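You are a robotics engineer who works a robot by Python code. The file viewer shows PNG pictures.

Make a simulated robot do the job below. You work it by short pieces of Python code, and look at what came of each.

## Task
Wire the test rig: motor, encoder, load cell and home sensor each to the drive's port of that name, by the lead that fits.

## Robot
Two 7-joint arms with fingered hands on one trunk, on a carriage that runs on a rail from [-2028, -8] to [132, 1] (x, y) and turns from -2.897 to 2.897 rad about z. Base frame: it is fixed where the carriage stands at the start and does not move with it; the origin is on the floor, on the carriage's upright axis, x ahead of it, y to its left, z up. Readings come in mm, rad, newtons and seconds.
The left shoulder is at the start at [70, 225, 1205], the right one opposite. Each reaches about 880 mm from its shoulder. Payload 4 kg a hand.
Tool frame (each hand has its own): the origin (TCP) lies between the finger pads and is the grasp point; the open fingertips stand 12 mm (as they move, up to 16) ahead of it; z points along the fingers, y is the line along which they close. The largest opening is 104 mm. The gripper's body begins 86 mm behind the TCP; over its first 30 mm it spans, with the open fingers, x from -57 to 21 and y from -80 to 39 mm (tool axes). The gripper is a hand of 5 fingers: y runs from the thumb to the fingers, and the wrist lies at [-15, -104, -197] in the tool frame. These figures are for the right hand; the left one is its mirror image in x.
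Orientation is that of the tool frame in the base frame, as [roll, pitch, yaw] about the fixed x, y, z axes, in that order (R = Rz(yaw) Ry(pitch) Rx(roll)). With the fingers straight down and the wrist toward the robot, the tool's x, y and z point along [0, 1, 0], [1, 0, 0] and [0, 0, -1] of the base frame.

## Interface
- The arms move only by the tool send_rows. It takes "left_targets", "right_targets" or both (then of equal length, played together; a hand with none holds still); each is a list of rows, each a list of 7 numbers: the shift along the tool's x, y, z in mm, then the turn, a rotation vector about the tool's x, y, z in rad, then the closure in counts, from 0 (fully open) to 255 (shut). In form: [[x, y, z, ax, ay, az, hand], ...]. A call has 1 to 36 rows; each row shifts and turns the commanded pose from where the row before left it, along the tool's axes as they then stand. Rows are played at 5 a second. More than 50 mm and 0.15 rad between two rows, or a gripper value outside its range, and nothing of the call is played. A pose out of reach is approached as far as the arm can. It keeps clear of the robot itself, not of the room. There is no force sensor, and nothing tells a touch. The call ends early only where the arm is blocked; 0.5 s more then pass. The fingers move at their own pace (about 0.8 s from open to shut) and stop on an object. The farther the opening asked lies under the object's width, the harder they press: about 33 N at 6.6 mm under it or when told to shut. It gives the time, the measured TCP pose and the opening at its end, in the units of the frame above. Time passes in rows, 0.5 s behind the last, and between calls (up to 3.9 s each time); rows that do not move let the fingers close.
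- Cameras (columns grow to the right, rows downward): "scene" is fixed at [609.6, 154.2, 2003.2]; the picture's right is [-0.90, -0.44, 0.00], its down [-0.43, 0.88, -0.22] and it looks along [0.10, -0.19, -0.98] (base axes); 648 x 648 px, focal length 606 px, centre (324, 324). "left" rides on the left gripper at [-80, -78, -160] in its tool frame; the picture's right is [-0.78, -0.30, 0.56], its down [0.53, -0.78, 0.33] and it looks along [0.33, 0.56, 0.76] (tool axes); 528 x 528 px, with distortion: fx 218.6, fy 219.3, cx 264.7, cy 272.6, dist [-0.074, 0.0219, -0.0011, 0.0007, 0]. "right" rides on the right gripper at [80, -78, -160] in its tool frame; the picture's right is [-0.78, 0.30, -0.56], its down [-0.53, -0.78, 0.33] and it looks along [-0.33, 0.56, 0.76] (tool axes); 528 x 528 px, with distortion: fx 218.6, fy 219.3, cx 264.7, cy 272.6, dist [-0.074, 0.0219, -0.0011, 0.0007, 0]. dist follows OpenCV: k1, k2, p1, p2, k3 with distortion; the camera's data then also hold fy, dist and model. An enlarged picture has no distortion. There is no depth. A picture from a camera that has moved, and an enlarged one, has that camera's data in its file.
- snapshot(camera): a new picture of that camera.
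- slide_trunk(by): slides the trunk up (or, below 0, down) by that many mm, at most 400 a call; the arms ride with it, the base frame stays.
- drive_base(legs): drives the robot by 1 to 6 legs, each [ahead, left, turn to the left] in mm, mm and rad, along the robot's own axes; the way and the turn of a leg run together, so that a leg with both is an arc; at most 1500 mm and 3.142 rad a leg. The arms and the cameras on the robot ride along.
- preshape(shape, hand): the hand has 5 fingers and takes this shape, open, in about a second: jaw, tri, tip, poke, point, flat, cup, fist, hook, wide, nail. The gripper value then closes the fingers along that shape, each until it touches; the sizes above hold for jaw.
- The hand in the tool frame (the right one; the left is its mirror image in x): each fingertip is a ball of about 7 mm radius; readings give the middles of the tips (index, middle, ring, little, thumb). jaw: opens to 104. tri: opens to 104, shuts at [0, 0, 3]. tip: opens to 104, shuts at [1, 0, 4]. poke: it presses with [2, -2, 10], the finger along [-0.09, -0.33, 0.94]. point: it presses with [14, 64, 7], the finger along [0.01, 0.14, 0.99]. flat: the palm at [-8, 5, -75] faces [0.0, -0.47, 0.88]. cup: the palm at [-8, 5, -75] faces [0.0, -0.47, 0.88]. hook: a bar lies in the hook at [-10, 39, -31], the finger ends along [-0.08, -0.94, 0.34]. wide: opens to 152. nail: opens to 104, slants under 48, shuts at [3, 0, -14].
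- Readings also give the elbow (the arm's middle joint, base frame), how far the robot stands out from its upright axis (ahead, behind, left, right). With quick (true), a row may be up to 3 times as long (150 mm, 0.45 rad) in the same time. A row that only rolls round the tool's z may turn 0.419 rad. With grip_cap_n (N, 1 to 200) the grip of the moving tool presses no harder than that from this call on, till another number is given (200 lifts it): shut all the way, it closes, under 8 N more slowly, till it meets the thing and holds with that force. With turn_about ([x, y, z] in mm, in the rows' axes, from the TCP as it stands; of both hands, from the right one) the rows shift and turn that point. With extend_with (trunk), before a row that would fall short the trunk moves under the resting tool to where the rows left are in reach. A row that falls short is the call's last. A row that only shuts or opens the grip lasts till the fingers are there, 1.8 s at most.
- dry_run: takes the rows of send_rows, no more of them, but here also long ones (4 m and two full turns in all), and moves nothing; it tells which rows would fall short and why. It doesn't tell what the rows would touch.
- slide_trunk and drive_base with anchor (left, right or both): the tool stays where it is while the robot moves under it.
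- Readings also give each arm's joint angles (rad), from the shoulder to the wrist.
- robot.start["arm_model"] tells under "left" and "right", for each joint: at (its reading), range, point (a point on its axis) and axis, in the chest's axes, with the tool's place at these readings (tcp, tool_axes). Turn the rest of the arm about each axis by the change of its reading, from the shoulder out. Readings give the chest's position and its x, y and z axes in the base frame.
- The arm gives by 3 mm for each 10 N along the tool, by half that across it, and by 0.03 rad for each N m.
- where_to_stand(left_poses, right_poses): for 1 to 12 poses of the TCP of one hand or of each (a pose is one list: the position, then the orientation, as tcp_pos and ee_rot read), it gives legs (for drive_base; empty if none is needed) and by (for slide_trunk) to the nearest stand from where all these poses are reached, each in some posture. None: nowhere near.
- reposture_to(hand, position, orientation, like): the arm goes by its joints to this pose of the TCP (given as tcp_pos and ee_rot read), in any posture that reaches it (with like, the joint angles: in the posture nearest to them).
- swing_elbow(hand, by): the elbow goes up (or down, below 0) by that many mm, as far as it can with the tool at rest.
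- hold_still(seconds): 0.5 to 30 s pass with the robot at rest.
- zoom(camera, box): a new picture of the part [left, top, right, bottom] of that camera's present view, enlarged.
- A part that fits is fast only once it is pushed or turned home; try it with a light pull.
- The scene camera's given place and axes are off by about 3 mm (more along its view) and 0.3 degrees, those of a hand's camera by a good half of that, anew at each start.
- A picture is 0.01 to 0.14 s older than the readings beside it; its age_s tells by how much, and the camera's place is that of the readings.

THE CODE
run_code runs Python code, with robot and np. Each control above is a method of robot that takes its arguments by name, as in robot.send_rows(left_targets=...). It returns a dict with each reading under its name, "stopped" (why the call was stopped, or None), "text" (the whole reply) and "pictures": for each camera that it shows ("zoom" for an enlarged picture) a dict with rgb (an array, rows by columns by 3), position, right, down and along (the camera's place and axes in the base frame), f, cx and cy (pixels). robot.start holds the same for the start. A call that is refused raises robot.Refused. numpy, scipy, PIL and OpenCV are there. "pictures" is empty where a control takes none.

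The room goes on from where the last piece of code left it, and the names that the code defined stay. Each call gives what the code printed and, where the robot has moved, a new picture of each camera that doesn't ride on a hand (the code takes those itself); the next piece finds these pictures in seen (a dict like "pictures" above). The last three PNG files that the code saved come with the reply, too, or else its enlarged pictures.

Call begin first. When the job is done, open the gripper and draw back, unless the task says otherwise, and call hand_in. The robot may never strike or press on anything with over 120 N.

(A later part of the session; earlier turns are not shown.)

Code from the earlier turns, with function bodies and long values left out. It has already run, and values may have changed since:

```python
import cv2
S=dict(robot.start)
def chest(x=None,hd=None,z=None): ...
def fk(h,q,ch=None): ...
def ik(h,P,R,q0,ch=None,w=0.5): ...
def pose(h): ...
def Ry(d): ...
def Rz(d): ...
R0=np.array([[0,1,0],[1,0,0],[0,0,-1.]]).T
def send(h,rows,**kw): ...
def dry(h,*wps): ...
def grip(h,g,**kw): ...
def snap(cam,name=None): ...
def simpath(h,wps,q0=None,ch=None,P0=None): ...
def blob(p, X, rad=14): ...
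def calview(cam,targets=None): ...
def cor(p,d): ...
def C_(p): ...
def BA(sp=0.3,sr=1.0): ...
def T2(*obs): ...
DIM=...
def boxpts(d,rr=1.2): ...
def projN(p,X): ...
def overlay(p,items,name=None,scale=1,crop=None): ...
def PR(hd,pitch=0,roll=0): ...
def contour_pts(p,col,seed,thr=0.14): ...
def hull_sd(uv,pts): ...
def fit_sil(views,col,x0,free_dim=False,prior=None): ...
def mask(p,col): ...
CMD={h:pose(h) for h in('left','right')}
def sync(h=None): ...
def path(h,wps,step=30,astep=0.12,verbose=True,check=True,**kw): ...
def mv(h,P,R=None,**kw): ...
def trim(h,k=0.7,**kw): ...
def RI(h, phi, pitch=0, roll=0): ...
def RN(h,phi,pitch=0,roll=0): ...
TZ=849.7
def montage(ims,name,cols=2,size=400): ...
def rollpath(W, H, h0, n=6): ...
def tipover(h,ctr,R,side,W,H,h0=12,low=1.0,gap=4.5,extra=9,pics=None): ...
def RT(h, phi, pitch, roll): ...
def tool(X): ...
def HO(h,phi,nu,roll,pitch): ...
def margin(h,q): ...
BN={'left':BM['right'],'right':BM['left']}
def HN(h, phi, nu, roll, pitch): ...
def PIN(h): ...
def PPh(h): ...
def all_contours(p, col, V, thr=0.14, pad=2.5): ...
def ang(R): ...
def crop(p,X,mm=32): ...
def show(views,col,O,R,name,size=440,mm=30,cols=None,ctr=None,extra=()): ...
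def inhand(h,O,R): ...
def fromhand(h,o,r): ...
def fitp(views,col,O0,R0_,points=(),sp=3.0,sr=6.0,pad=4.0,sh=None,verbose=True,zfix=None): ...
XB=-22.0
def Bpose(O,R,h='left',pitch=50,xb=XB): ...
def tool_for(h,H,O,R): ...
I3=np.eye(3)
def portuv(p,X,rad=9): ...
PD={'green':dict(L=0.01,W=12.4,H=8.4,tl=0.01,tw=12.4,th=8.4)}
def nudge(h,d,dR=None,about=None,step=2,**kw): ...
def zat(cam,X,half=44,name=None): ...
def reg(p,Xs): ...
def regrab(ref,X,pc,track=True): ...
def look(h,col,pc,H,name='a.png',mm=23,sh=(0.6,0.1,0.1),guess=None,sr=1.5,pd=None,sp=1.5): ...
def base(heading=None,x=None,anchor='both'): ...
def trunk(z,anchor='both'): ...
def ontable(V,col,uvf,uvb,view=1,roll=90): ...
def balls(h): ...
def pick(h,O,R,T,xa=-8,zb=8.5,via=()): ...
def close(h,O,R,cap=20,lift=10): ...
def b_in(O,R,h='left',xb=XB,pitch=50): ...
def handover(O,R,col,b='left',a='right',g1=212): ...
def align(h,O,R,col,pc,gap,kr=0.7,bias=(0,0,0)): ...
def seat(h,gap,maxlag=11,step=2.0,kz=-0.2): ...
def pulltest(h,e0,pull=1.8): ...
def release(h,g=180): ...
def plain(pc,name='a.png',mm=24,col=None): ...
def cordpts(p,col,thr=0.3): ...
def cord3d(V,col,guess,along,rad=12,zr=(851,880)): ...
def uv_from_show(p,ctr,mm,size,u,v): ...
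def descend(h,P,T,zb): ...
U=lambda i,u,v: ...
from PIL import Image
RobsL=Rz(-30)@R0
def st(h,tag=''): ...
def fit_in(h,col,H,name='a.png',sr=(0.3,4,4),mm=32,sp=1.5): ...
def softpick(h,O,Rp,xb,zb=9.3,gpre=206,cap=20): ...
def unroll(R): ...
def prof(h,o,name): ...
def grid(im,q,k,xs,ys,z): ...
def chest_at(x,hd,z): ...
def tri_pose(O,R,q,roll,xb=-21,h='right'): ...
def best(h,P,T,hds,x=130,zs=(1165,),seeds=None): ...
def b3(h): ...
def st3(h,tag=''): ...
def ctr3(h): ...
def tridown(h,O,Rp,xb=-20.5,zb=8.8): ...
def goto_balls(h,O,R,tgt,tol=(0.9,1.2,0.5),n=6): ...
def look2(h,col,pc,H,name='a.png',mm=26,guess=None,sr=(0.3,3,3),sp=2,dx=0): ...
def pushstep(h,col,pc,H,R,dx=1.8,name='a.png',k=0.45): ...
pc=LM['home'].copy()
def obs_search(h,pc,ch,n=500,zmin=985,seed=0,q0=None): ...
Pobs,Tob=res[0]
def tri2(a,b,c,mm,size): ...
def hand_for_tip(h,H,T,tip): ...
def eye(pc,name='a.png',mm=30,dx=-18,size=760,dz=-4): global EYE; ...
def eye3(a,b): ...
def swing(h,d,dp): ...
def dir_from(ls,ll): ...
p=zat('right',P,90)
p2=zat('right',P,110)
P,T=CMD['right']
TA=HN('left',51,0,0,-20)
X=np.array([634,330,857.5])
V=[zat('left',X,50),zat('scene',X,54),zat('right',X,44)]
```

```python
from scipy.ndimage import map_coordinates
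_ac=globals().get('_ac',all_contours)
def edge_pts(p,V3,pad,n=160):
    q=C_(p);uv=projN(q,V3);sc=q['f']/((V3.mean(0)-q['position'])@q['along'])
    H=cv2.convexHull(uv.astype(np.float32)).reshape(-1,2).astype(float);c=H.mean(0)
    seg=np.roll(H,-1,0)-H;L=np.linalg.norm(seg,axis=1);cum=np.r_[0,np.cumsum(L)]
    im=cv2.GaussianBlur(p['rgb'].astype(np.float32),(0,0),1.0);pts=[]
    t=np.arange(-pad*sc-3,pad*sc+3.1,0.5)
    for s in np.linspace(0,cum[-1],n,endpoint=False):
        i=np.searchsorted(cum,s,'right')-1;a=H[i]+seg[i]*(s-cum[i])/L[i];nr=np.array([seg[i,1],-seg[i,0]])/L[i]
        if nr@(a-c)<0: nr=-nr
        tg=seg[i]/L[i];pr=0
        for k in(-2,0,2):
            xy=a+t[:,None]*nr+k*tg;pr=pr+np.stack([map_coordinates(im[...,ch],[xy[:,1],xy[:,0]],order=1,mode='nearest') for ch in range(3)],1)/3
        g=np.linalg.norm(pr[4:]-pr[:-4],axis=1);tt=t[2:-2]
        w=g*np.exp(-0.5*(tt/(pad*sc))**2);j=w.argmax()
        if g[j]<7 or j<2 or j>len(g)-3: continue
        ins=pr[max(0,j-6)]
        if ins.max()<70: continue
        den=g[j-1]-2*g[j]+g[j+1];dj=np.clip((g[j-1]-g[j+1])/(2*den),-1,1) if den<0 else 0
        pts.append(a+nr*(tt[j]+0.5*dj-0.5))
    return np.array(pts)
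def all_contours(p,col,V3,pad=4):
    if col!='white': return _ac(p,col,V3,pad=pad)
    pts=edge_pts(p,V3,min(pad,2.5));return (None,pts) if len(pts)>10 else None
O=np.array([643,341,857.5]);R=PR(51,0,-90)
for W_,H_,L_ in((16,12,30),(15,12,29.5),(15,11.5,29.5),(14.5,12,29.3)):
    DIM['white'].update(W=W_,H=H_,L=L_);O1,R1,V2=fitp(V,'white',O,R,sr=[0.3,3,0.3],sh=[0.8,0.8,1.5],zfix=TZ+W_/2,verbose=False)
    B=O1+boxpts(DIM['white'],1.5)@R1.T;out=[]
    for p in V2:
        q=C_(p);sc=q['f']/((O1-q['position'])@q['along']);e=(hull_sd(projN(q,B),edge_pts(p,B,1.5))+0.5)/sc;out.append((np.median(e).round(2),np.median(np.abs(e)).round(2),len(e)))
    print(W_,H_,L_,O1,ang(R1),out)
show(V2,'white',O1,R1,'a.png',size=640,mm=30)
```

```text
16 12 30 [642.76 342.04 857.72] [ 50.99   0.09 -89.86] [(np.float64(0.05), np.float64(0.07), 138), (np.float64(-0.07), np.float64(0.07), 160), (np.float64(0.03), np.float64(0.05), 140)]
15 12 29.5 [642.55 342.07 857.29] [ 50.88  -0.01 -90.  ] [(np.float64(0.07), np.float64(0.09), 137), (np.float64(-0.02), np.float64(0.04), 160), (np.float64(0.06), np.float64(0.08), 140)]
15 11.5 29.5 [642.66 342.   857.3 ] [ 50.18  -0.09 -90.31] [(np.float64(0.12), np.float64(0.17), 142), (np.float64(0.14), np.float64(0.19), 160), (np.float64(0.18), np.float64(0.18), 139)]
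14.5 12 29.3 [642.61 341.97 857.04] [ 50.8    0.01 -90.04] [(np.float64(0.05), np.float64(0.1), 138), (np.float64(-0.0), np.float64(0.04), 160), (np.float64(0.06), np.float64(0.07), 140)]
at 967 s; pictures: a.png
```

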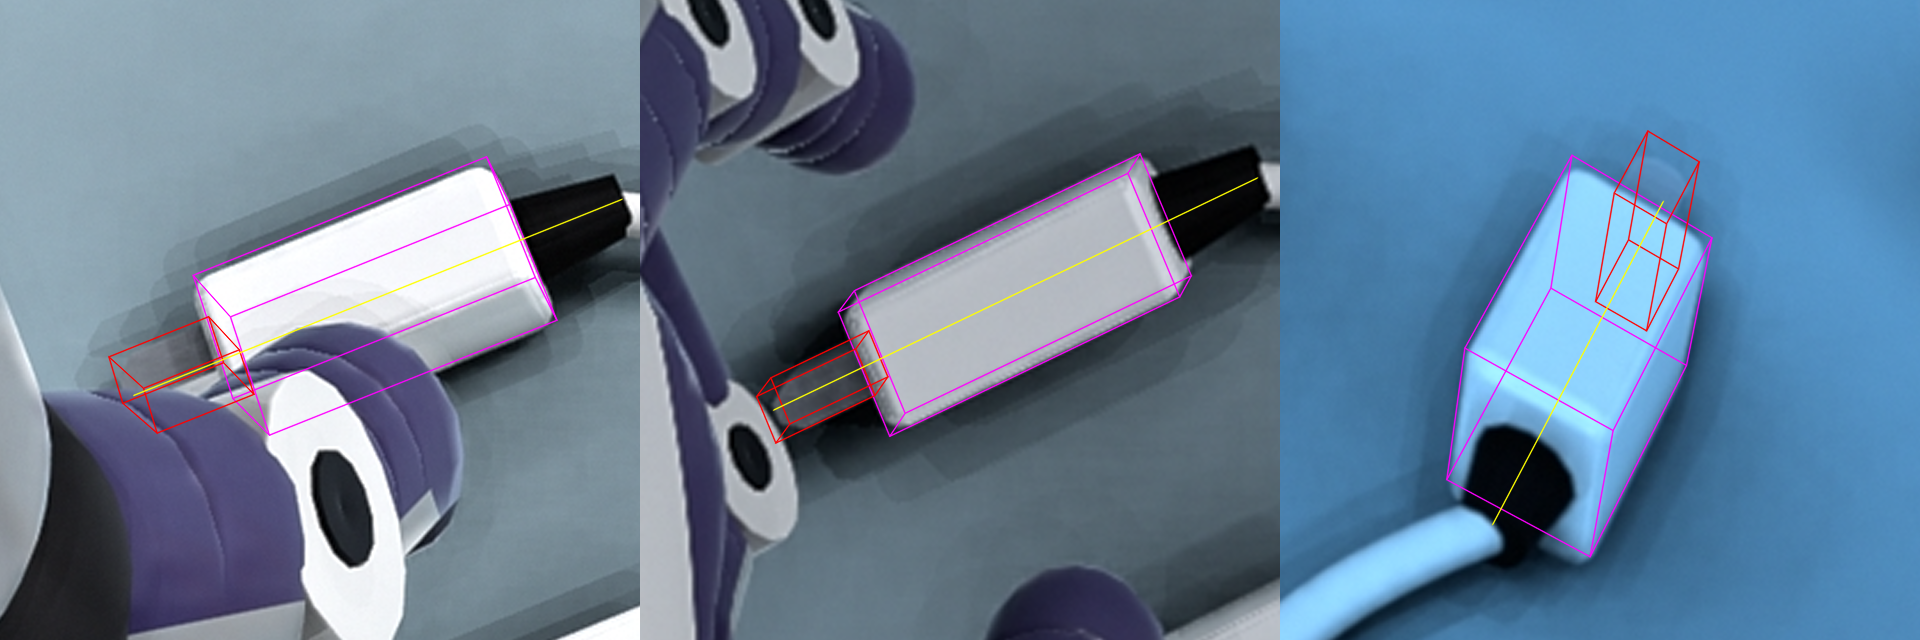

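```python
DIM['white'].update(W=16,H=12,L=30);PD['white']={'L':0.01,'W':13,'H':5.3,'tl':0.01,'tw':13,'th':5.3}
O,R,V2=fitp(V,'white',O1,R1,sr=[0.3,3,0.3],sh=[0.5,0.8,1.5],zfix=TZ+8)
print(S['left_shape']);grip('left',198)
TA=HN('left',ang(R)[0],0,0,-20)
P=pick('left',O,R,TA,xa=-7.5,zb=9.6)
st('left')
```

```text
plug [642.64 341.98 857.71] hd,pitch,roll [ 51.     0.1  -89.89] d [ 0.04  0.01  0.67  0.15 -0.2  -0.09] shifts [ 0.21 -0.01 -0.52 -0.16 -0.05 -1.11] sd [0.4  0.4  0.19 0.23 0.21 0.27]
tip
left width 21.4 [[0.0, 17.4, 4.6], [8.8, -3.5, -47.3], [25.3, -7.2, -55.0], [35.2, -7.8, -61.9], [0.8, -19.1, 3.0]]
left at [638.5 338.4 885.3] err [-0.73  0.64  1.24] rot [ 0.13 -0.21  0.03] w 20.9 elb [ 290.  439. 1081.] j6 -1.26
  ball heights [11.51 12.38] err [-0.83 -0.76  0.14]
  ball heights [10.01 10.88] err [ 0.17  0.44 -0.06]
  ball heights [ 9.41 10.28] err [-0.53 -0.06  0.02]
ball mid in plug frame [-6.71 -1.84  0.72]
 h [ 9.4 10.3] err [-0.5 -0.1  0. ] w 20.9 [[-0.1, 18.4, 4.3], [0.8, -19.1, 3.0]]
at 973 s; pictures: scene
```

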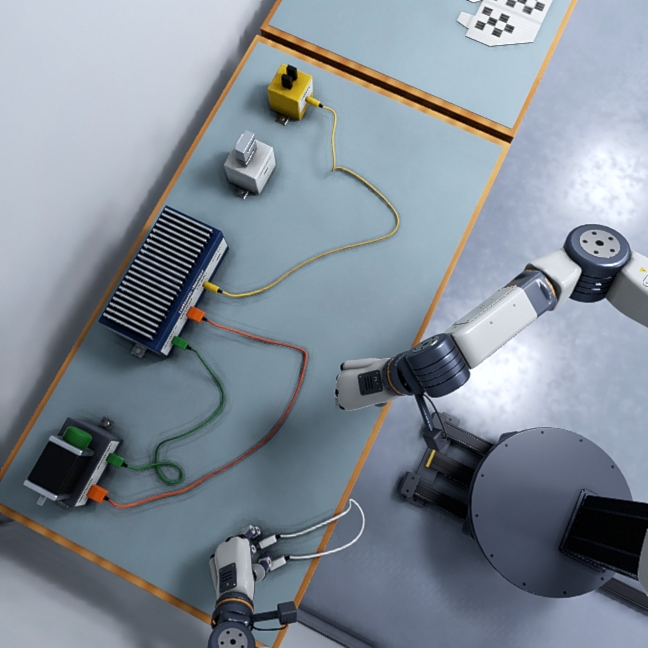

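```python
nudge('left',-0.9*R[:,0],step=1,verbose=False)
grip('left',255,grip_cap_n=6);st('left')
AH=close('left',O,R,cap=18,lift=12)
O,R=fromhand('left',*AH)
V=[zat('left',O,50),zat('scene',O,54),zat('right',O,44)]
O,R,V2=fitp(V,'white',O,R,sr=4,sh=[0.4,0.8,1.5],sp=1.5)
show(V2,'white',O,R,'a.png',size=560,mm=30);AH=inhand('left',O,R);print(R.T@(balls('left').mean(0)-O),S['left_width'])
```

```text
left width 10.1 [[-1.4, 9.9, 3.6], [9.3, -3.9, -52.2], [25.1, -7.7, -59.4], [36.5, -8.1, -65.9], [0.0, -13.4, 2.8]]
 h [9.4 9.6] err [-1.5 -0.2 -1.1] w 10.1 [[-1.4, 9.9, 3.6], [0.0, -13.4, 2.8]]
left width 7.0 [[-1.4, 9.9, 3.6], [8.5, -3.1, -56.7], [25.5, -5.2, -64.1], [37.1, -6.7, -70.0], [0.2, -12.5, 2.7]]
left at [638.6 337.5 875.3] err [-0.06  0.44  0.22] rot [ 0.13 -0.21  0.03] w 5.7 elb [ 288.  438. 1078.] j6 -1.251
[[-1.4, 9.9, 3.6], [8.3, -2.1, -57.8], [24.6, -4.9, -64.6], [36.7, -5.6, -70.5], [0.2, -12.5, 2.7]]
plug [641.82 341.37 871.32] hd,pitch,roll [ 47.77   1.48 -88.93] d [-0.41 -2.68  0.41  0.91  3.21 -1.41] shifts [ 0.14 -0.14 -0.29 -0.22 -0.58 -0.07] sd [0.37 0.35 0.6  0.45 0.28 0.65]
[-6.7  -1.37  1.01] 5.7
at 978 s; pictures: scene, a.png
```

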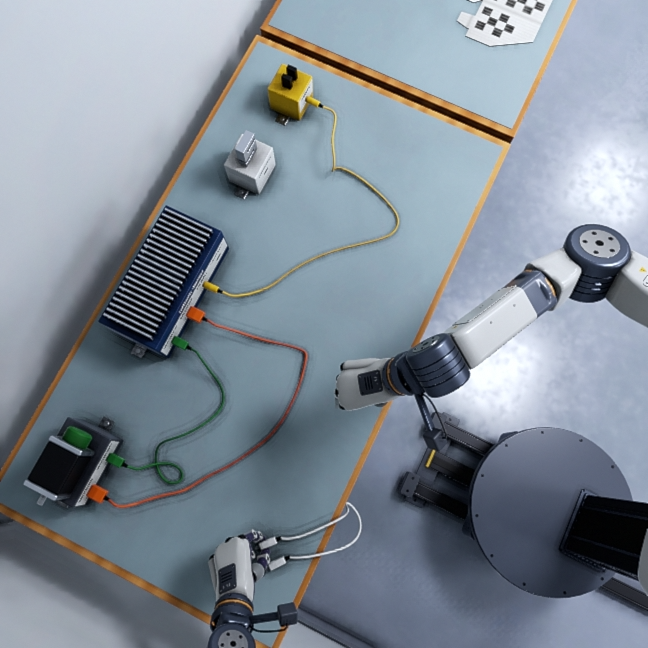

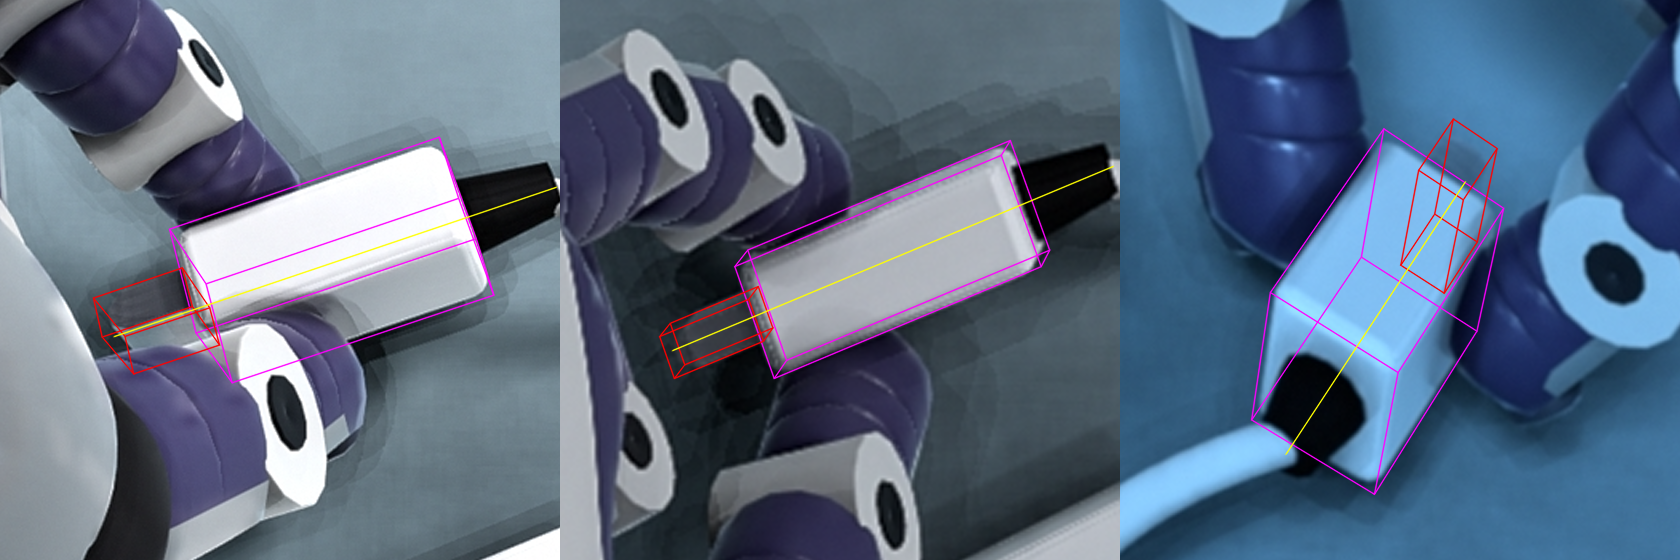

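```python
HO_O=np.array([745,45,975.]);HO_R2=PR(45,0,-78)
Pa,Ta=tool_for('left',AH,HO_O,HO_R2);Pb,Tb=Bpose(HO_O,HO_R2,'right')
chH=chest(120,0,1190)
q,e=ik('left',Pa,Ta,np.array(S['left_joint angles']),chH);print('A',e,margin('left',q),fk('left',q,chH)[2][3].round(),fk('left',q,chH)[2][5].round())
Wb=[(np.array([700,-200,1080.]),HN('right',-30,0,-10,30)),(Pb-Tb[:,2]*120+[0,0,20],Tb),(Pb-Tb[:,2]*35,Tb),(Pb,Tb)]
s=simpath('right',Wb,ch=chH,P0=(np.array([740,-250,1080.]),R0),q0=[1.6,0.7,-1.5,1.5,1.3,-1.3,0.8]);print('B',s,margin('right',s['q']))
print('B cam',(Pb+Tb@[80,-78,-160]).round(),'B wrist',(Pb+Tb@[-15,-104,-197]).round(),'A cam',(Pa+Ta@[-80,-78,-160]).round())
path('right',[([600,-100,1040],Rz(20)@R0),([600,-250,1080],R0)])
P1,T1=tool_for('left',AH,[660,320,945],PR(48,0,-89));P2,T2l=tool_for('left',AH,[700,170,970],PR(46,0,-84))
path('left',[(P1,T1,12),(P2,T2l,15)])
```

```text
A 0.002526140494327035 [1.66 0.81 1.43 1.2  1.34 0.7  2.86] [ 500.  344. 1114.] [ 746.  149. 1175.]
B {'err': np.float64(0.0), 'elb_ymax': -278, 'elb_zmin': 1219, 'wr_ymax': 10, 'elb': array([ 521.87, -277.71, 1245.5 ]), 'q': array([ 1.76,  0.21, -2.04,  1.83,  0.75, -1.09, -1.16])} [1.2  0.61 0.53 0.68 2.11 0.92 1.84]
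B cam [ 586.  -76. 1061.] B wrist [ 546.   10. 1106.] A cam [ 698.   56. 1168.]
right at [ 598.5 -249.5 1080.6] err [-1.5  0.5  0.6] rot [-0.29 -0.26  0.07] w 23.6 elb [ 282. -467. 1143.] j6 -1.546
left at [697.7 165.5 973.7] err [ 0.71 -0.56 -0.38] rot [-0.06 -0.11 -0.11] w 5.9 elb [ 368.  326. 1138.] j6 -1.337
at 986 s; pictures: scene
```

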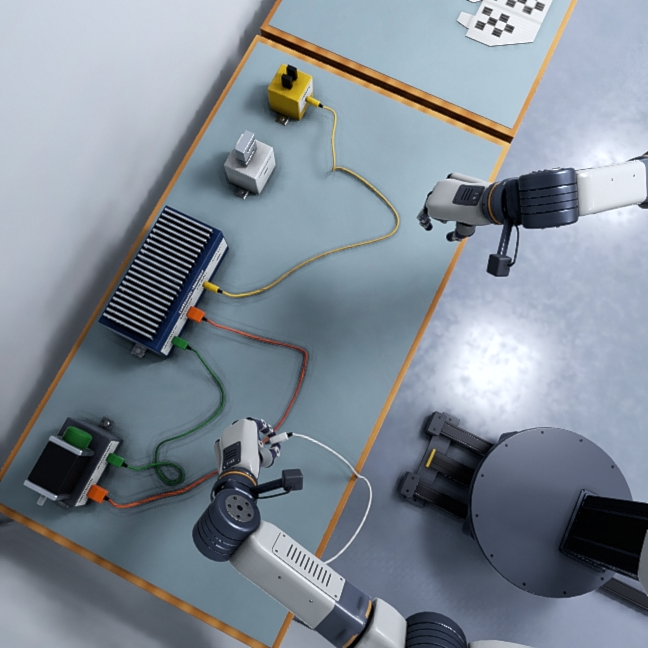

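```python
base(x=50,anchor='left')
path('left',[(Pa,Ta,15)])
base(x=120,anchor='left');print(S['left_elbow'])
trim('left');grip('right',170,grip_cap_n=200)
O,R=fromhand('left',*AH);Pb,Tb=Bpose(O,R,'right')
path('right',[(np.array([700,-200,1080.]),HN('right',-30,0,-10,30)),(Pb-Tb[:,2]*120+[0,0,30],Tb)])
p=snap('right');p2=zat('scene',[660,120,900],130)
montage([p['rgb'],p2['rgb']],'a.png',2,800)
```

```text
base [50.5, 1.6, -0.003] chest [50.4, -0.4, 1186.1] elbows [399.3, 416.2, 1114.6] [353.9, -466.9, 1140.2] tcp [697.3, 166.4, 974.4] [671.0, -249.2, 1079.0]
left at [740.4  40.8 979.1] err [-1.82 -0.02  0.1 ] rot [0.05 0.06 0.12] w 5.9 elb [ 453.  279. 1142.] j6 -1.316
base [117.2, -0.3, -0.001] chest [120.7, -0.6, 1192.1] elbows [499.9, 346.7, 1121.4] [425.5, -466.2, 1144.1] tcp [743.0, 41.1, 978.4] [740.5, -249.7, 1080.5]
[499.9, 346.7, 1121.4]
left at [740.5  40.3 980. ] err [-2.5 -0.8  1.6] rot [0.07 0.08 0.02] w 5.9 elb [ 501.  346. 1122.] j6 -1.283
right width 32.3 [[-0.3, 25.2, 4.2], [-8.8, -3.7, -46.6], [-25.0, -6.2, -55.0], [-37.2, -9.2, -61.9], [-0.5, -24.9, 2.9]]
right at [ 605.4   17.9 1022.4] err [-0.63 -0.43 -0.95] rot [-0.01 -0.04  0.09] w 32.5 elb [ 522. -306. 1192.] j6 -1.587
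at 1002 s; pictures: scene, a.png
```

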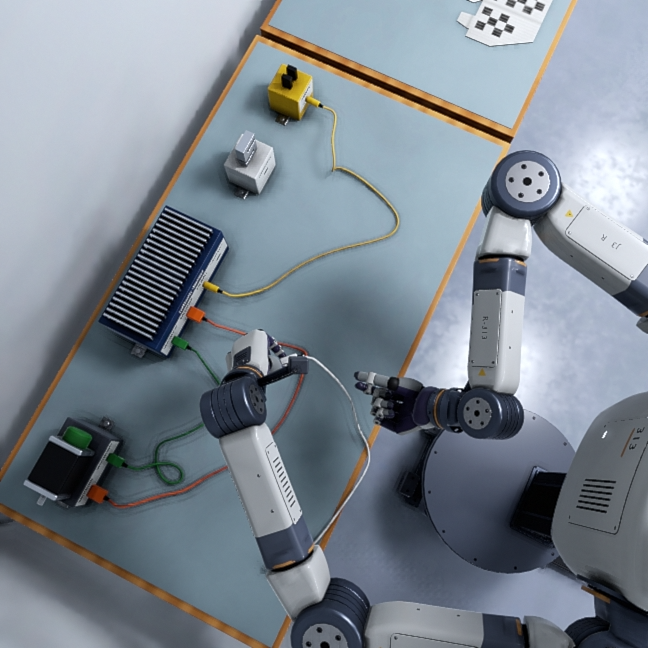

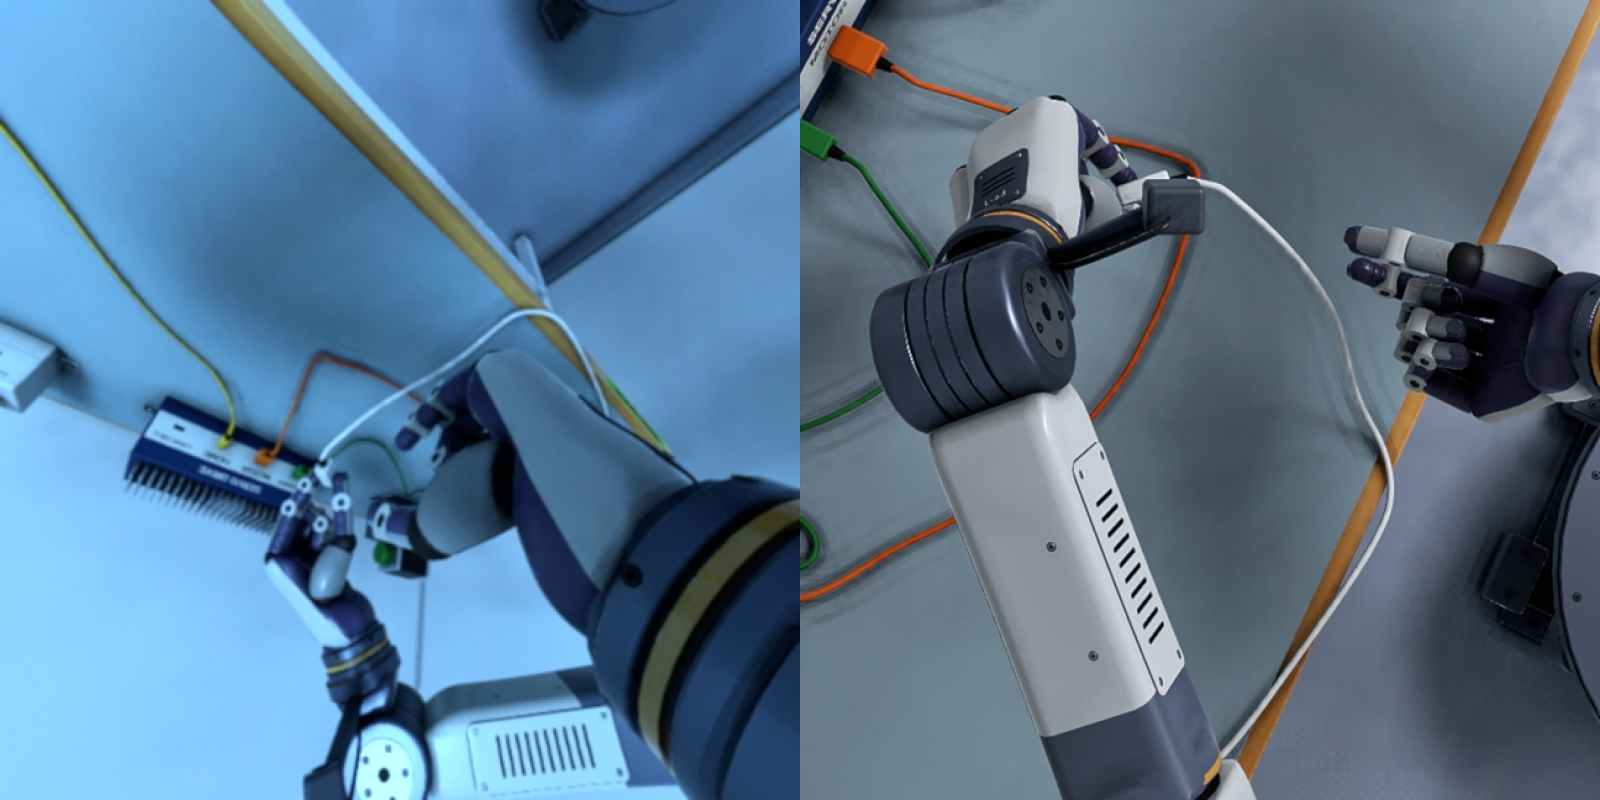

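```python
path('right',[(Pb-Tb[:,2]*38+[0,0,28],Tb,12),(Pb-Tb[:,2]*36,Tb,5)]);trim('right')
O,R=fromhand('left',*AH)
V=[zat('left',O,50),zat('scene',O,54),zat('right',O,50)]
O,R,V2=fitp(V,'white',O,R,sr=4,sh=[0.5,1.0,0.8],sp=2)
show(V2,'white',O,R,'a.png',size=600,mm=36)
p=zat('right',O+R@[-60,0,0],130);Image.fromarray(p['rgb']).resize((800,800)).save('b.png')
```

```text
right at [689.5  26.9 979.7] err [ 0.65  0.72 -1.99] rot [0.16 0.02 0.1 ] w 32.5 elb [ 517. -307. 1172.] j6 -1.346
right at [688.5  26.5 982. ] err [-0.35  0.32  0.31] rot [0.16 0.08 0.11] w 32.5 elb [ 519. -309. 1171.] j6 -1.347
plug [743.13  45.39 975.46] hd,pitch,roll [ 47.47   2.58 -76.71] d [-0.14  0.91 -0.52  1.08 -3.22 -2.19] shifts [ 0.2   0.42 -0.65  0.49 -1.06  0.18] sd [0.43 0.41 0.66 0.79 0.42 0.52]
at 1013 s; pictures: scene, a.png, b.png
```

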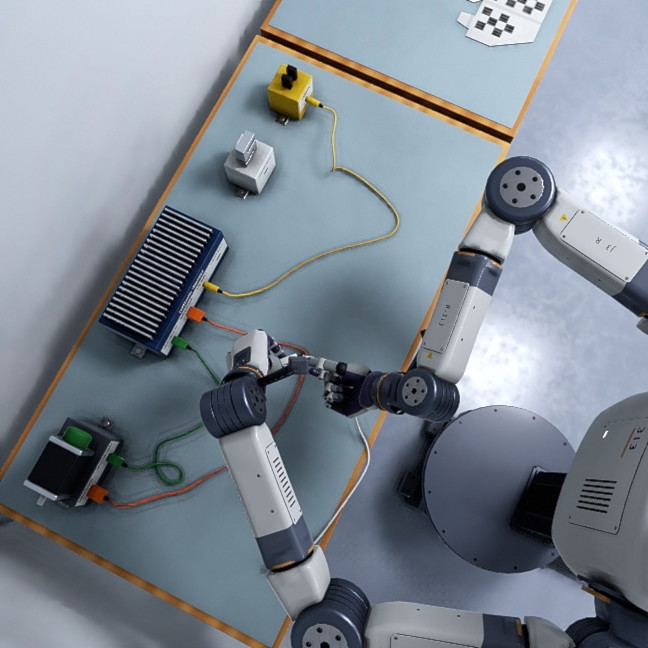

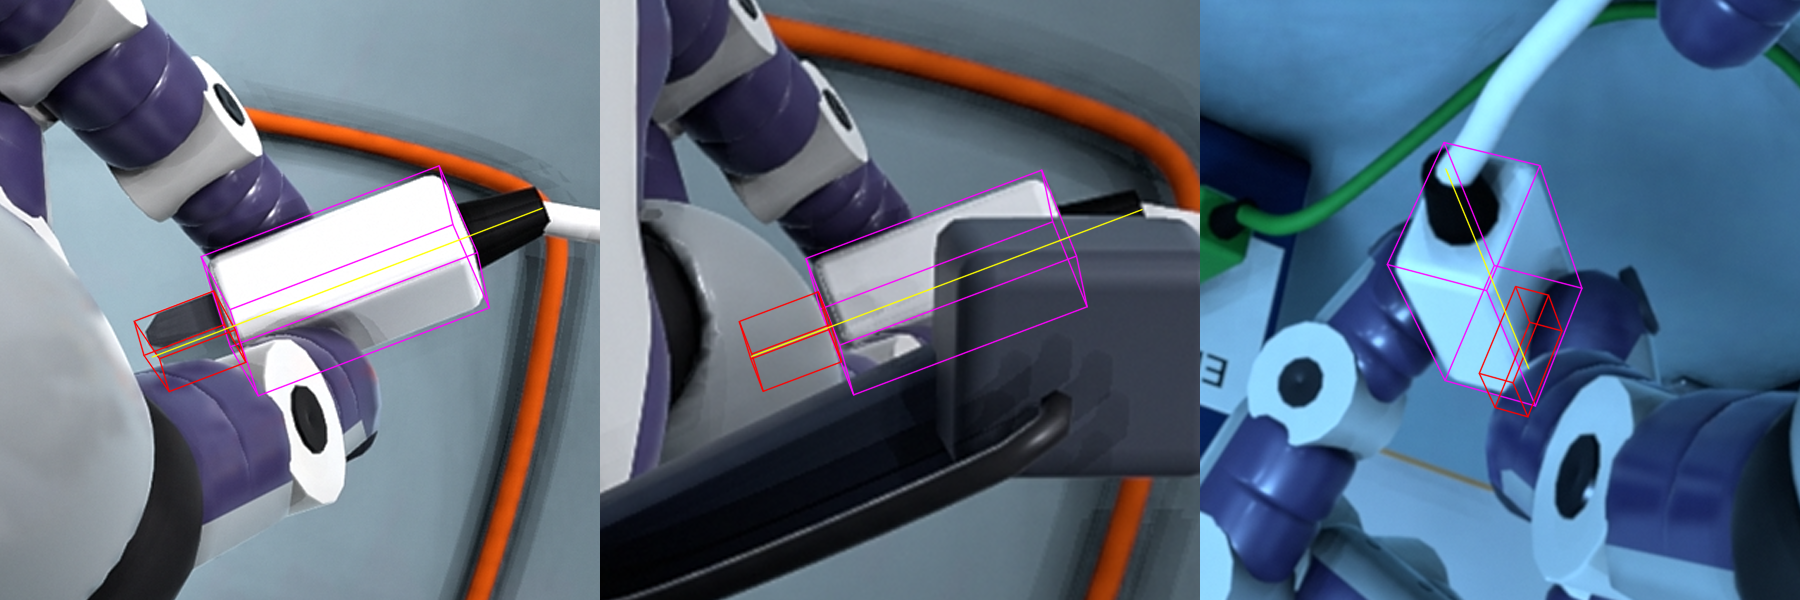

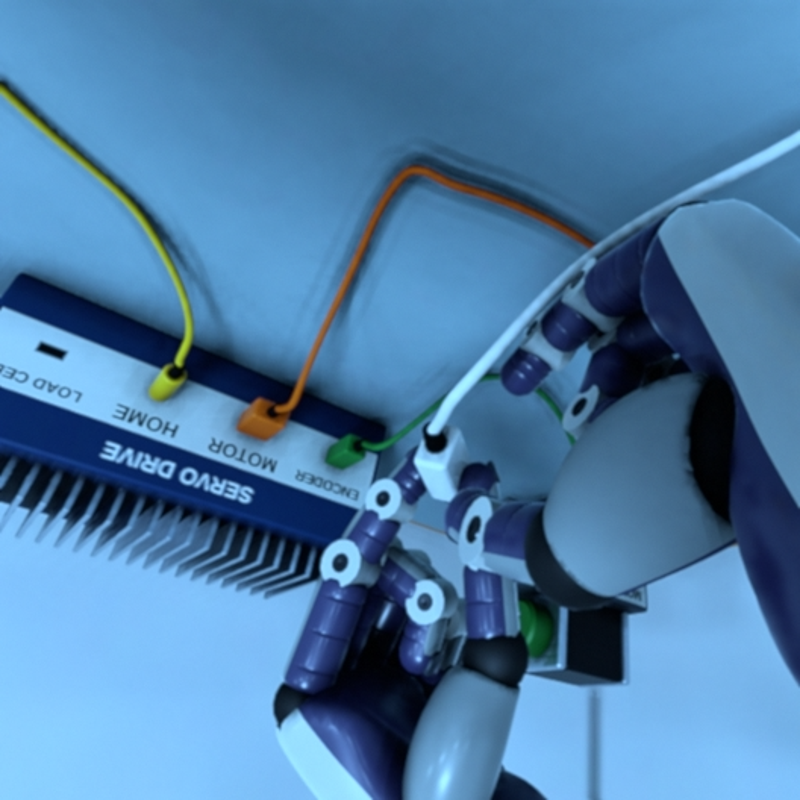

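```python
grip('right',185)
b_in(O,R,'right')
V=[zat('left',O,50),zat('right',O,50)]
O,R,V2=fitp(V,'white',O,R,sr=2,sh=[0.5,0.8],sp=1)
show(V2,'white',O,R,'a.png',size=750,mm=34,ctr=O+R@[-18,0,0]);print((R.T@(balls('right')-O).T).T)
```

```text
right width 28.8 [[0.8, 19.7, 4.0], [-8.8, -3.7, -46.6], [-25.0, -6.2, -55.0], [-37.2, -9.2, -61.9], [-0.3, -21.4, 3.4]]
right at [726.1  29.7 974.9] err [ 1.19  0.02 -0.15] rot [-0.01 -0.09 -0.12] w 28.7 elb [ 514. -317. 1163.] j6 -1.196
 ball mid err (plug frame) [ 1.84 -0.52 -0.12]
 ball mid err (plug frame) [ 0.47 -1.44  1.54]
 ball mid err (plug frame) [ 0.1   0.64 -0.03]
plug [743.53  45.07 974.61] hd,pitch,roll [ 43.88   1.85 -77.76] d [ 0.4  -0.32 -0.86 -1.19  3.66 -0.08] shifts [-0.01  0.04 -0.54 -0.35] sd [0.44 0.43 0.59 0.74 0.47 0.67]
[[-21.76  21.19  -0.2 ]
 [-22.03 -21.4   -1.28]]
at 1025 s; pictures: scene, a.png
```

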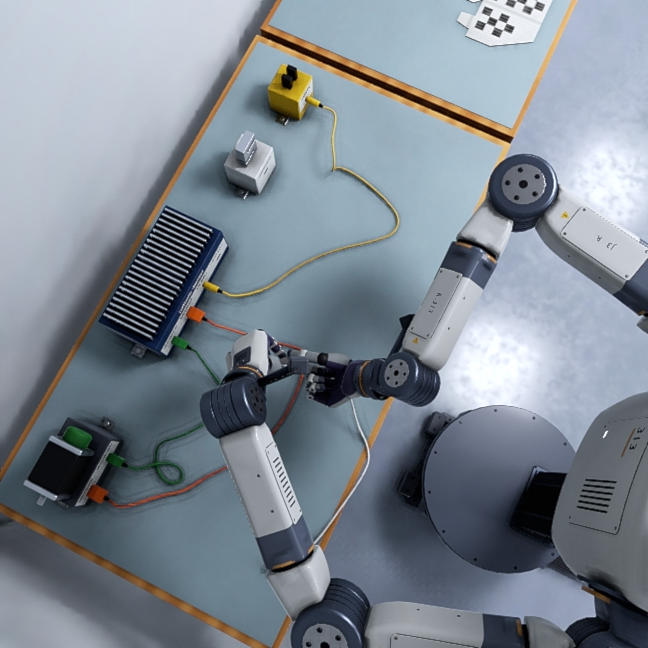

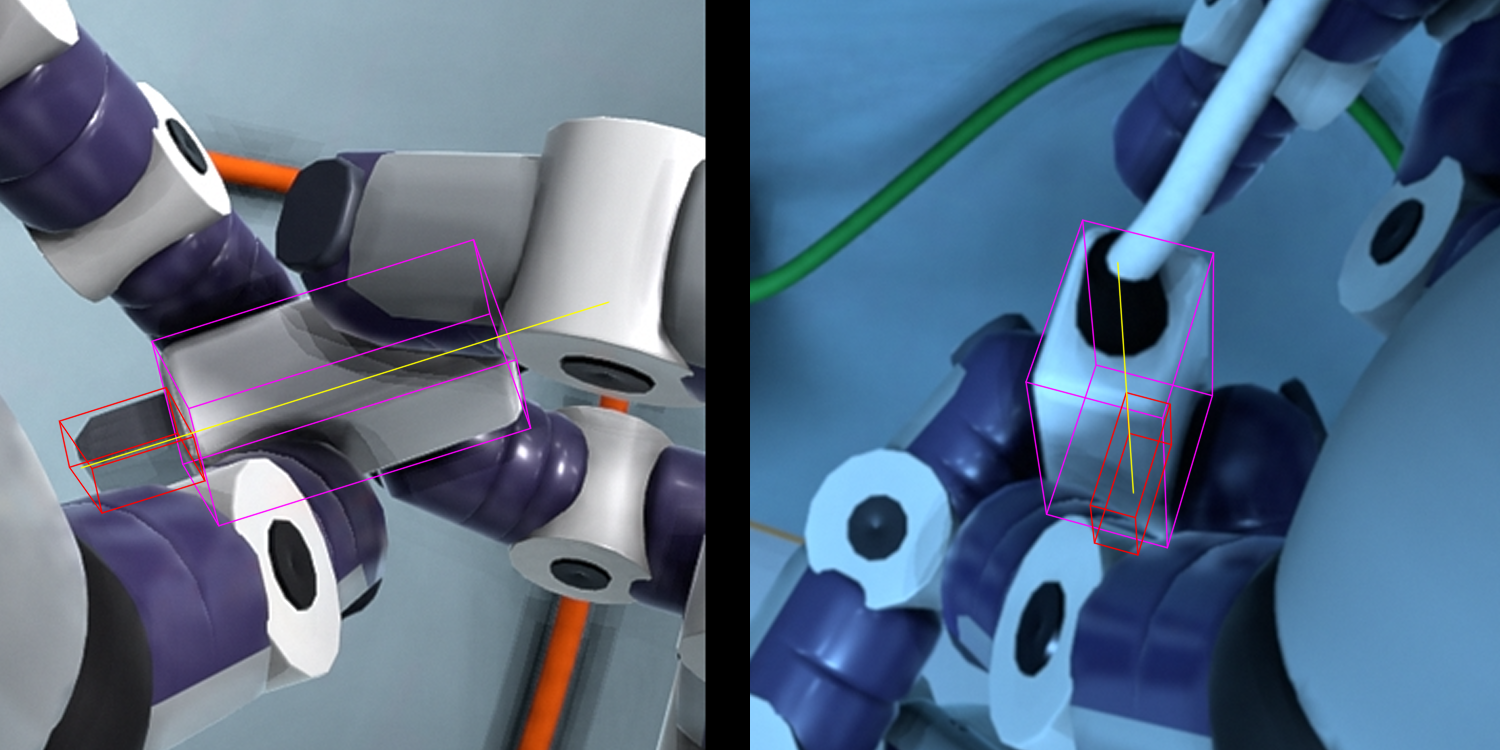

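```python
def handover2(O,R,col,b,a,g1=208,cap=28):
    grip(b,g1,grip_cap_n=200);grip(b,255,grip_cap_n=7);grip(b,255,grip_cap_n=cap);send(b,[[0,0,0,0,0,0,255]]*2);st(b,'shut')
    H=inhand(b,O,R)
    grip(a,180,grip_cap_n=200);st(b,'alone')
    P,T=CMD[a]
    path(a,[(P-T[:,2]*25,T,6),(P-T[:,2]*65,T,15)])
    O,R=fromhand(b,*H)
    V=[zat(b,O,50),zat('scene',O,54),zat(a,O,44)]
    O,R,V2=fitp(V,col,O,R,sh=[0.8,1,0.8],sp=2,sr=3)
    show(V2,col,O,R,'a.png',mm=30,size=600)
    H=inhand(b,O,R);print('in hand',H[0],ang(Ry(-50)@BN[b]@H[1]),'balls',(R.T@(balls(b)-O).T).T.round(1).tolist());return H
BH=handover2(O,R,'white','right','left')
```

```text
right width 20.4 [[8.3, 12.5, 3.5], [-7.5, -2.5, -54.0], [-24.9, -7.8, -61.4], [-37.0, -7.2, -68.6], [0.4, -12.4, 1.0]]
right width 12.3 [[0.9, 13.4, 4.0], [-8.2, -3.2, -59.6], [-25.4, -5.0, -65.0], [-37.1, -5.9, -70.6], [-1.5, -14.1, 2.3]]
right width 10.0 [[2.0, 13.0, 3.7], [-8.9, -3.3, -58.3], [-25.1, -4.1, -65.4], [-37.2, -5.3, -69.4], [-1.1, -13.5, 2.6]]
shut h [113.2 136.7] err [-0.6  0.4  1.7] w 9.3 [[1.1, 11.6, 4.0], [-0.7, -12.0, 3.2]]
left width 31.7 [[0.0, 22.9, 3.5], [9.3, -4.2, -47.9], [24.7, -6.6, -56.2], [36.3, -8.1, -62.0], [0.0, -24.2, 3.0]]
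alone h [113.1 136.9] err [-0.1  0.7  1.6] w 9.1 [[1.1, 11.6, 4.0], [-2.2, -11.9, 1.8]]
left at [ 765.7   50.  1037.8] err [-1.45 -0.52 -0.21] rot [-0.05  0.04  0.06] w 31.7 elb [ 514.  328. 1154.] j6 -1.391
plug [743.27  45.55 976.6 ] hd,pitch,roll [ 46.58   5.81 -75.56] d [-0.76  0.48  2.1   2.38 -3.53 -3.23] shifts [ 0.48  0.27  2.17 -1.18 -1.39  0.38] sd [0.55 0.52 0.77 1.23 0.49 0.91]
in hand [-14.84  -1.16  21.04] [-3.3  -0.07  1.29] balls [[-24.0, 11.4, -1.5], [-22.2, -12.0, 2.9]]
at 1037 s; pictures: scene, a.png
```

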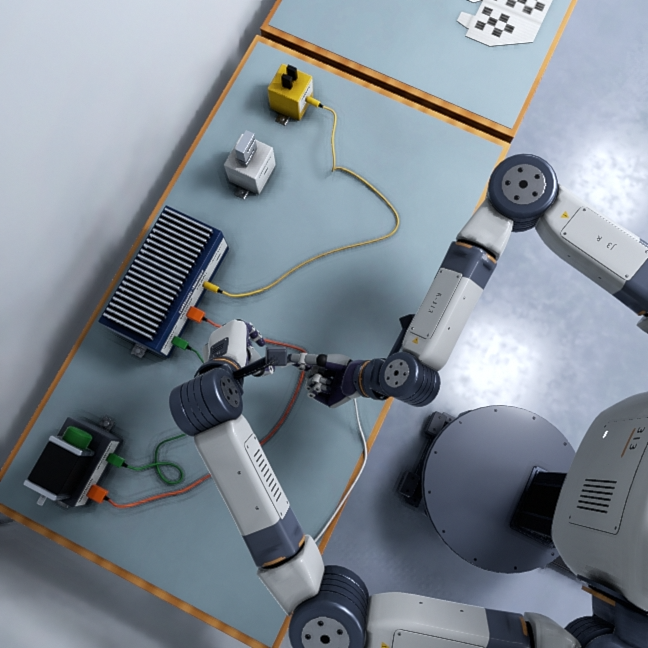

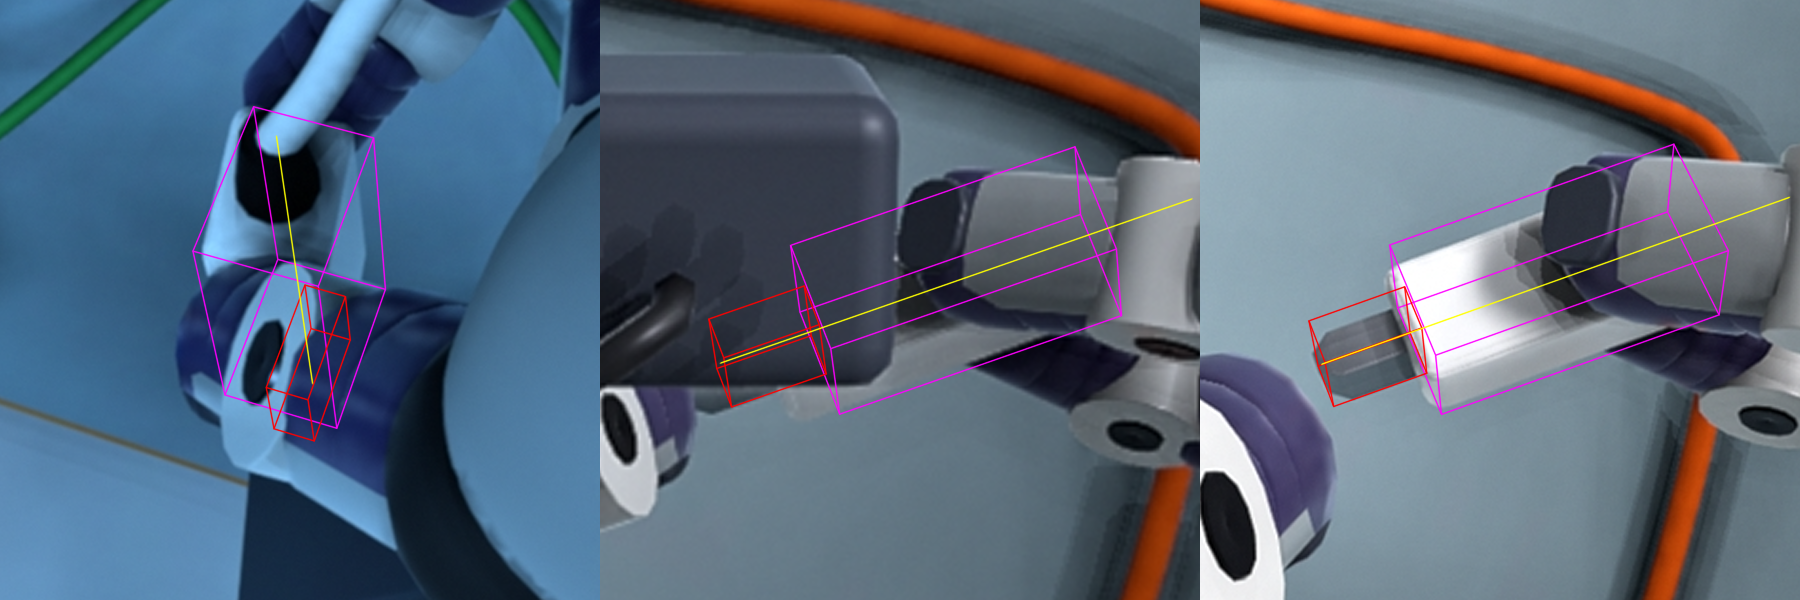

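```python
print(BN, XB, PPh('right'))
p=snap('scene');Image.fromarray(p['rgb']).resize((1100,1100),Image.LANCZOS).save('a.png')
print(pose('right'),pose('left'),S['right_joint angles'],S['left_joint angles'])
```

```text
{'left': array([[ 1.,  0.,  0.],
       [ 0., -1.,  0.],
       [ 0.,  0., -1.]]), 'right': array([[-1.,  0.,  0.],
       [ 0.,  1.,  0.],
       [ 0.,  0., -1.]])} -22.0 [1.  0.  3.3]
(array([724.2,  28.3, 974.8]), array([[ 0.12, -0.14,  0.98],
       [-0.97,  0.19,  0.14],
       [-0.2 , -0.97, -0.11]])) (array([ 765.7,   50. , 1037.8]), array([[ 0.57,  0.73, -0.37],
       [ 0.74, -0.66, -0.15],
       [-0.35, -0.19, -0.92]])) [1.501, 0.332, -1.768, 1.862, 0.593, -1.196, -1.375] [1.429, 0.367, -1.133, 1.08, 1.599, -1.391, 0.082]
at 1037 s; pictures: a.png
```

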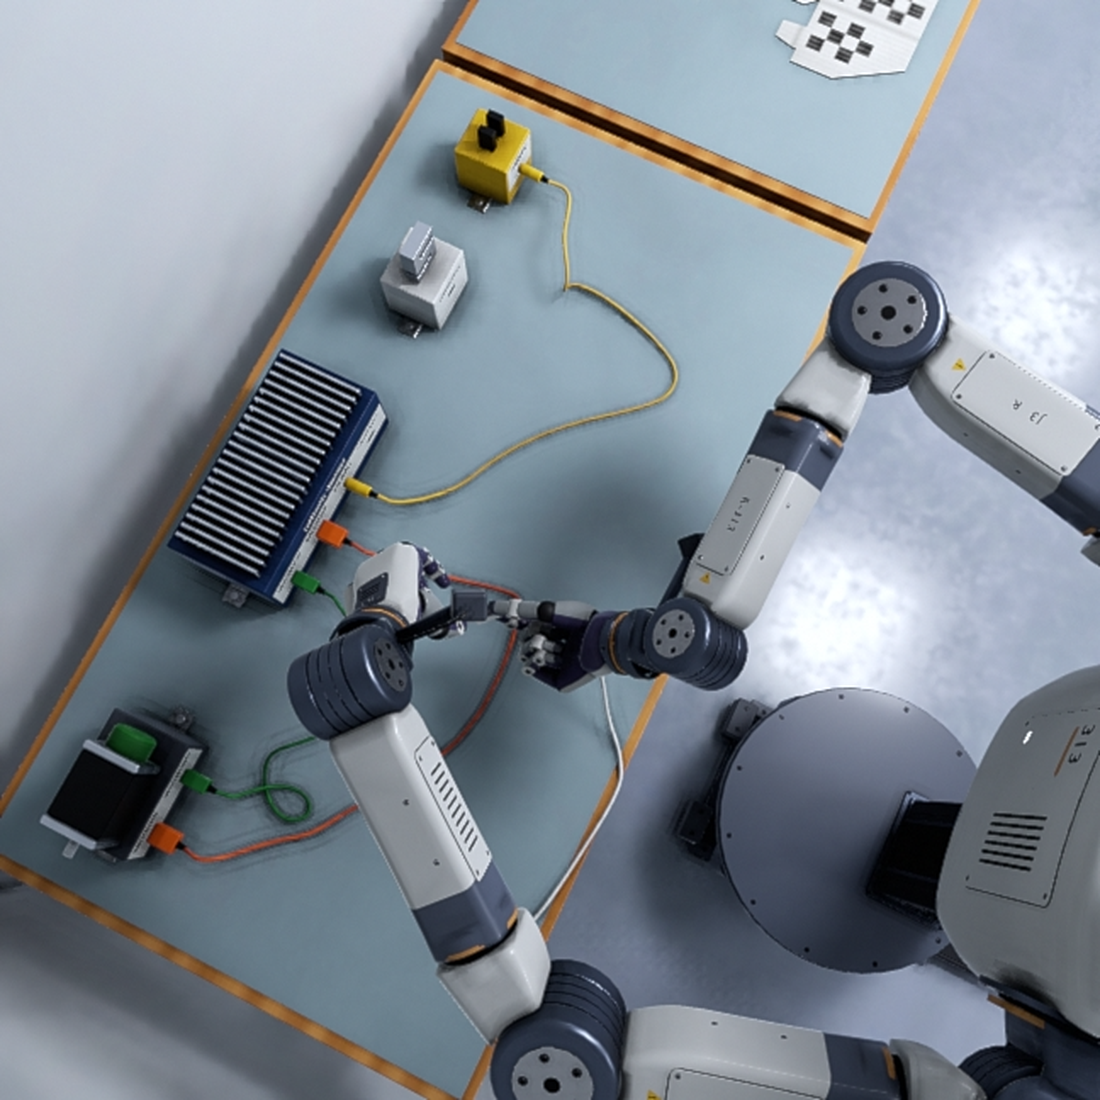

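```python
sync('left')
P,T=CMD['left']
print(simpath('left',[(P+[20,60,30],T),(np.array([850,260,1070.]),T)]))
path('left',[(P+[20,60,30],T),(np.array([850,260,1070.]),T)])
O,R=fromhand('right',*BH);print(O,ang(R),'balls',(R.T@(balls('right')-O).T).T.round(1).tolist())
V=[zat('right',O,50),zat('scene',O,54)]
show(V,'white',O,R,'a.png',mm=36,size=640)
```

```text
{'err': np.float64(16.8), 'elb_ymax': 341, 'elb_zmin': 1164, 'wr_ymax': 364, 'elb': array([ 519.61,  296.47, 1229.18]), 'q': array([ 1.66,  0.27, -1.09,  0.12,  1.63, -1.57, -0.68])}
Traceback (most recent call last):
  File "code225", line 5, in <module>
    path('left',[(P+[20,60,30],T),(np.array([850,260,1070.]),T)])
    ~~~~^^^^^^^^^^^^^^^^^^^^^^^^^^^^^^^^^^^^^^^^^^^^^^^^^^^^^^^^^
  File "code21", line 13, in path
    if s['err']>3 or s['elb_ymax']>505 or s['wr_ymax']>510 or s['elb_zmin']<960: raise Exception('unsafe/unreachable %s'%s)
                                                                                 ^^^^^^^^^^^^^^^^^^^^^^^^^^^^^^^^^^^^^^^^^^
Exception: unsafe/unreachable {'err': np.float64(16.8), 'elb_ymax': 341, 'elb_zmin': 1164, 'wr_ymax': 364, 'elb': array([ 519.61,  296.47, 1229.18]), 'q': array([ 1.66,  0.27, -1.09,  0.12,  1.63, -1.57, -0.68])}
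at 1037 s; pictures: none, as the robot has not moved
```

```python
P,T=CMD['left']
W=[(P+[10,60,25],T),(np.array([780,220,1060.]),T)]
print(simpath('left',W))
path('left',W)
O,R=fromhand('right',*BH);print(O,ang(R),'balls',(R.T@(balls('right')-O).T).T.round(1).tolist())
V=[zat('right',O,50),zat('scene',O,54)]
show(V,'white',O,R,'a.png',mm=36,size=640)
```

```text
{'err': np.float64(0.0), 'elb_ymax': 394, 'elb_zmin': 1161, 'wr_ymax': 328, 'elb': array([ 483.77,  393.58, 1169.55]), 'q': array([ 1.47,  0.57, -1.07,  0.92,  1.69, -1.55, -0.24])}
left at [ 780.   220.7 1061. ] err [0.  0.7 1. ] rot [-0.09  0.07  0.  ] w 31.7 elb [ 483.  396. 1169.] j6 -1.555
[743.95  44.77 975.9 ] [ 46.64   5.81 -75.56] balls [[-24.0, 11.4, -1.5], [-22.2, -12.0, 2.9]]
at 1039 s; pictures: scene, a.png
```

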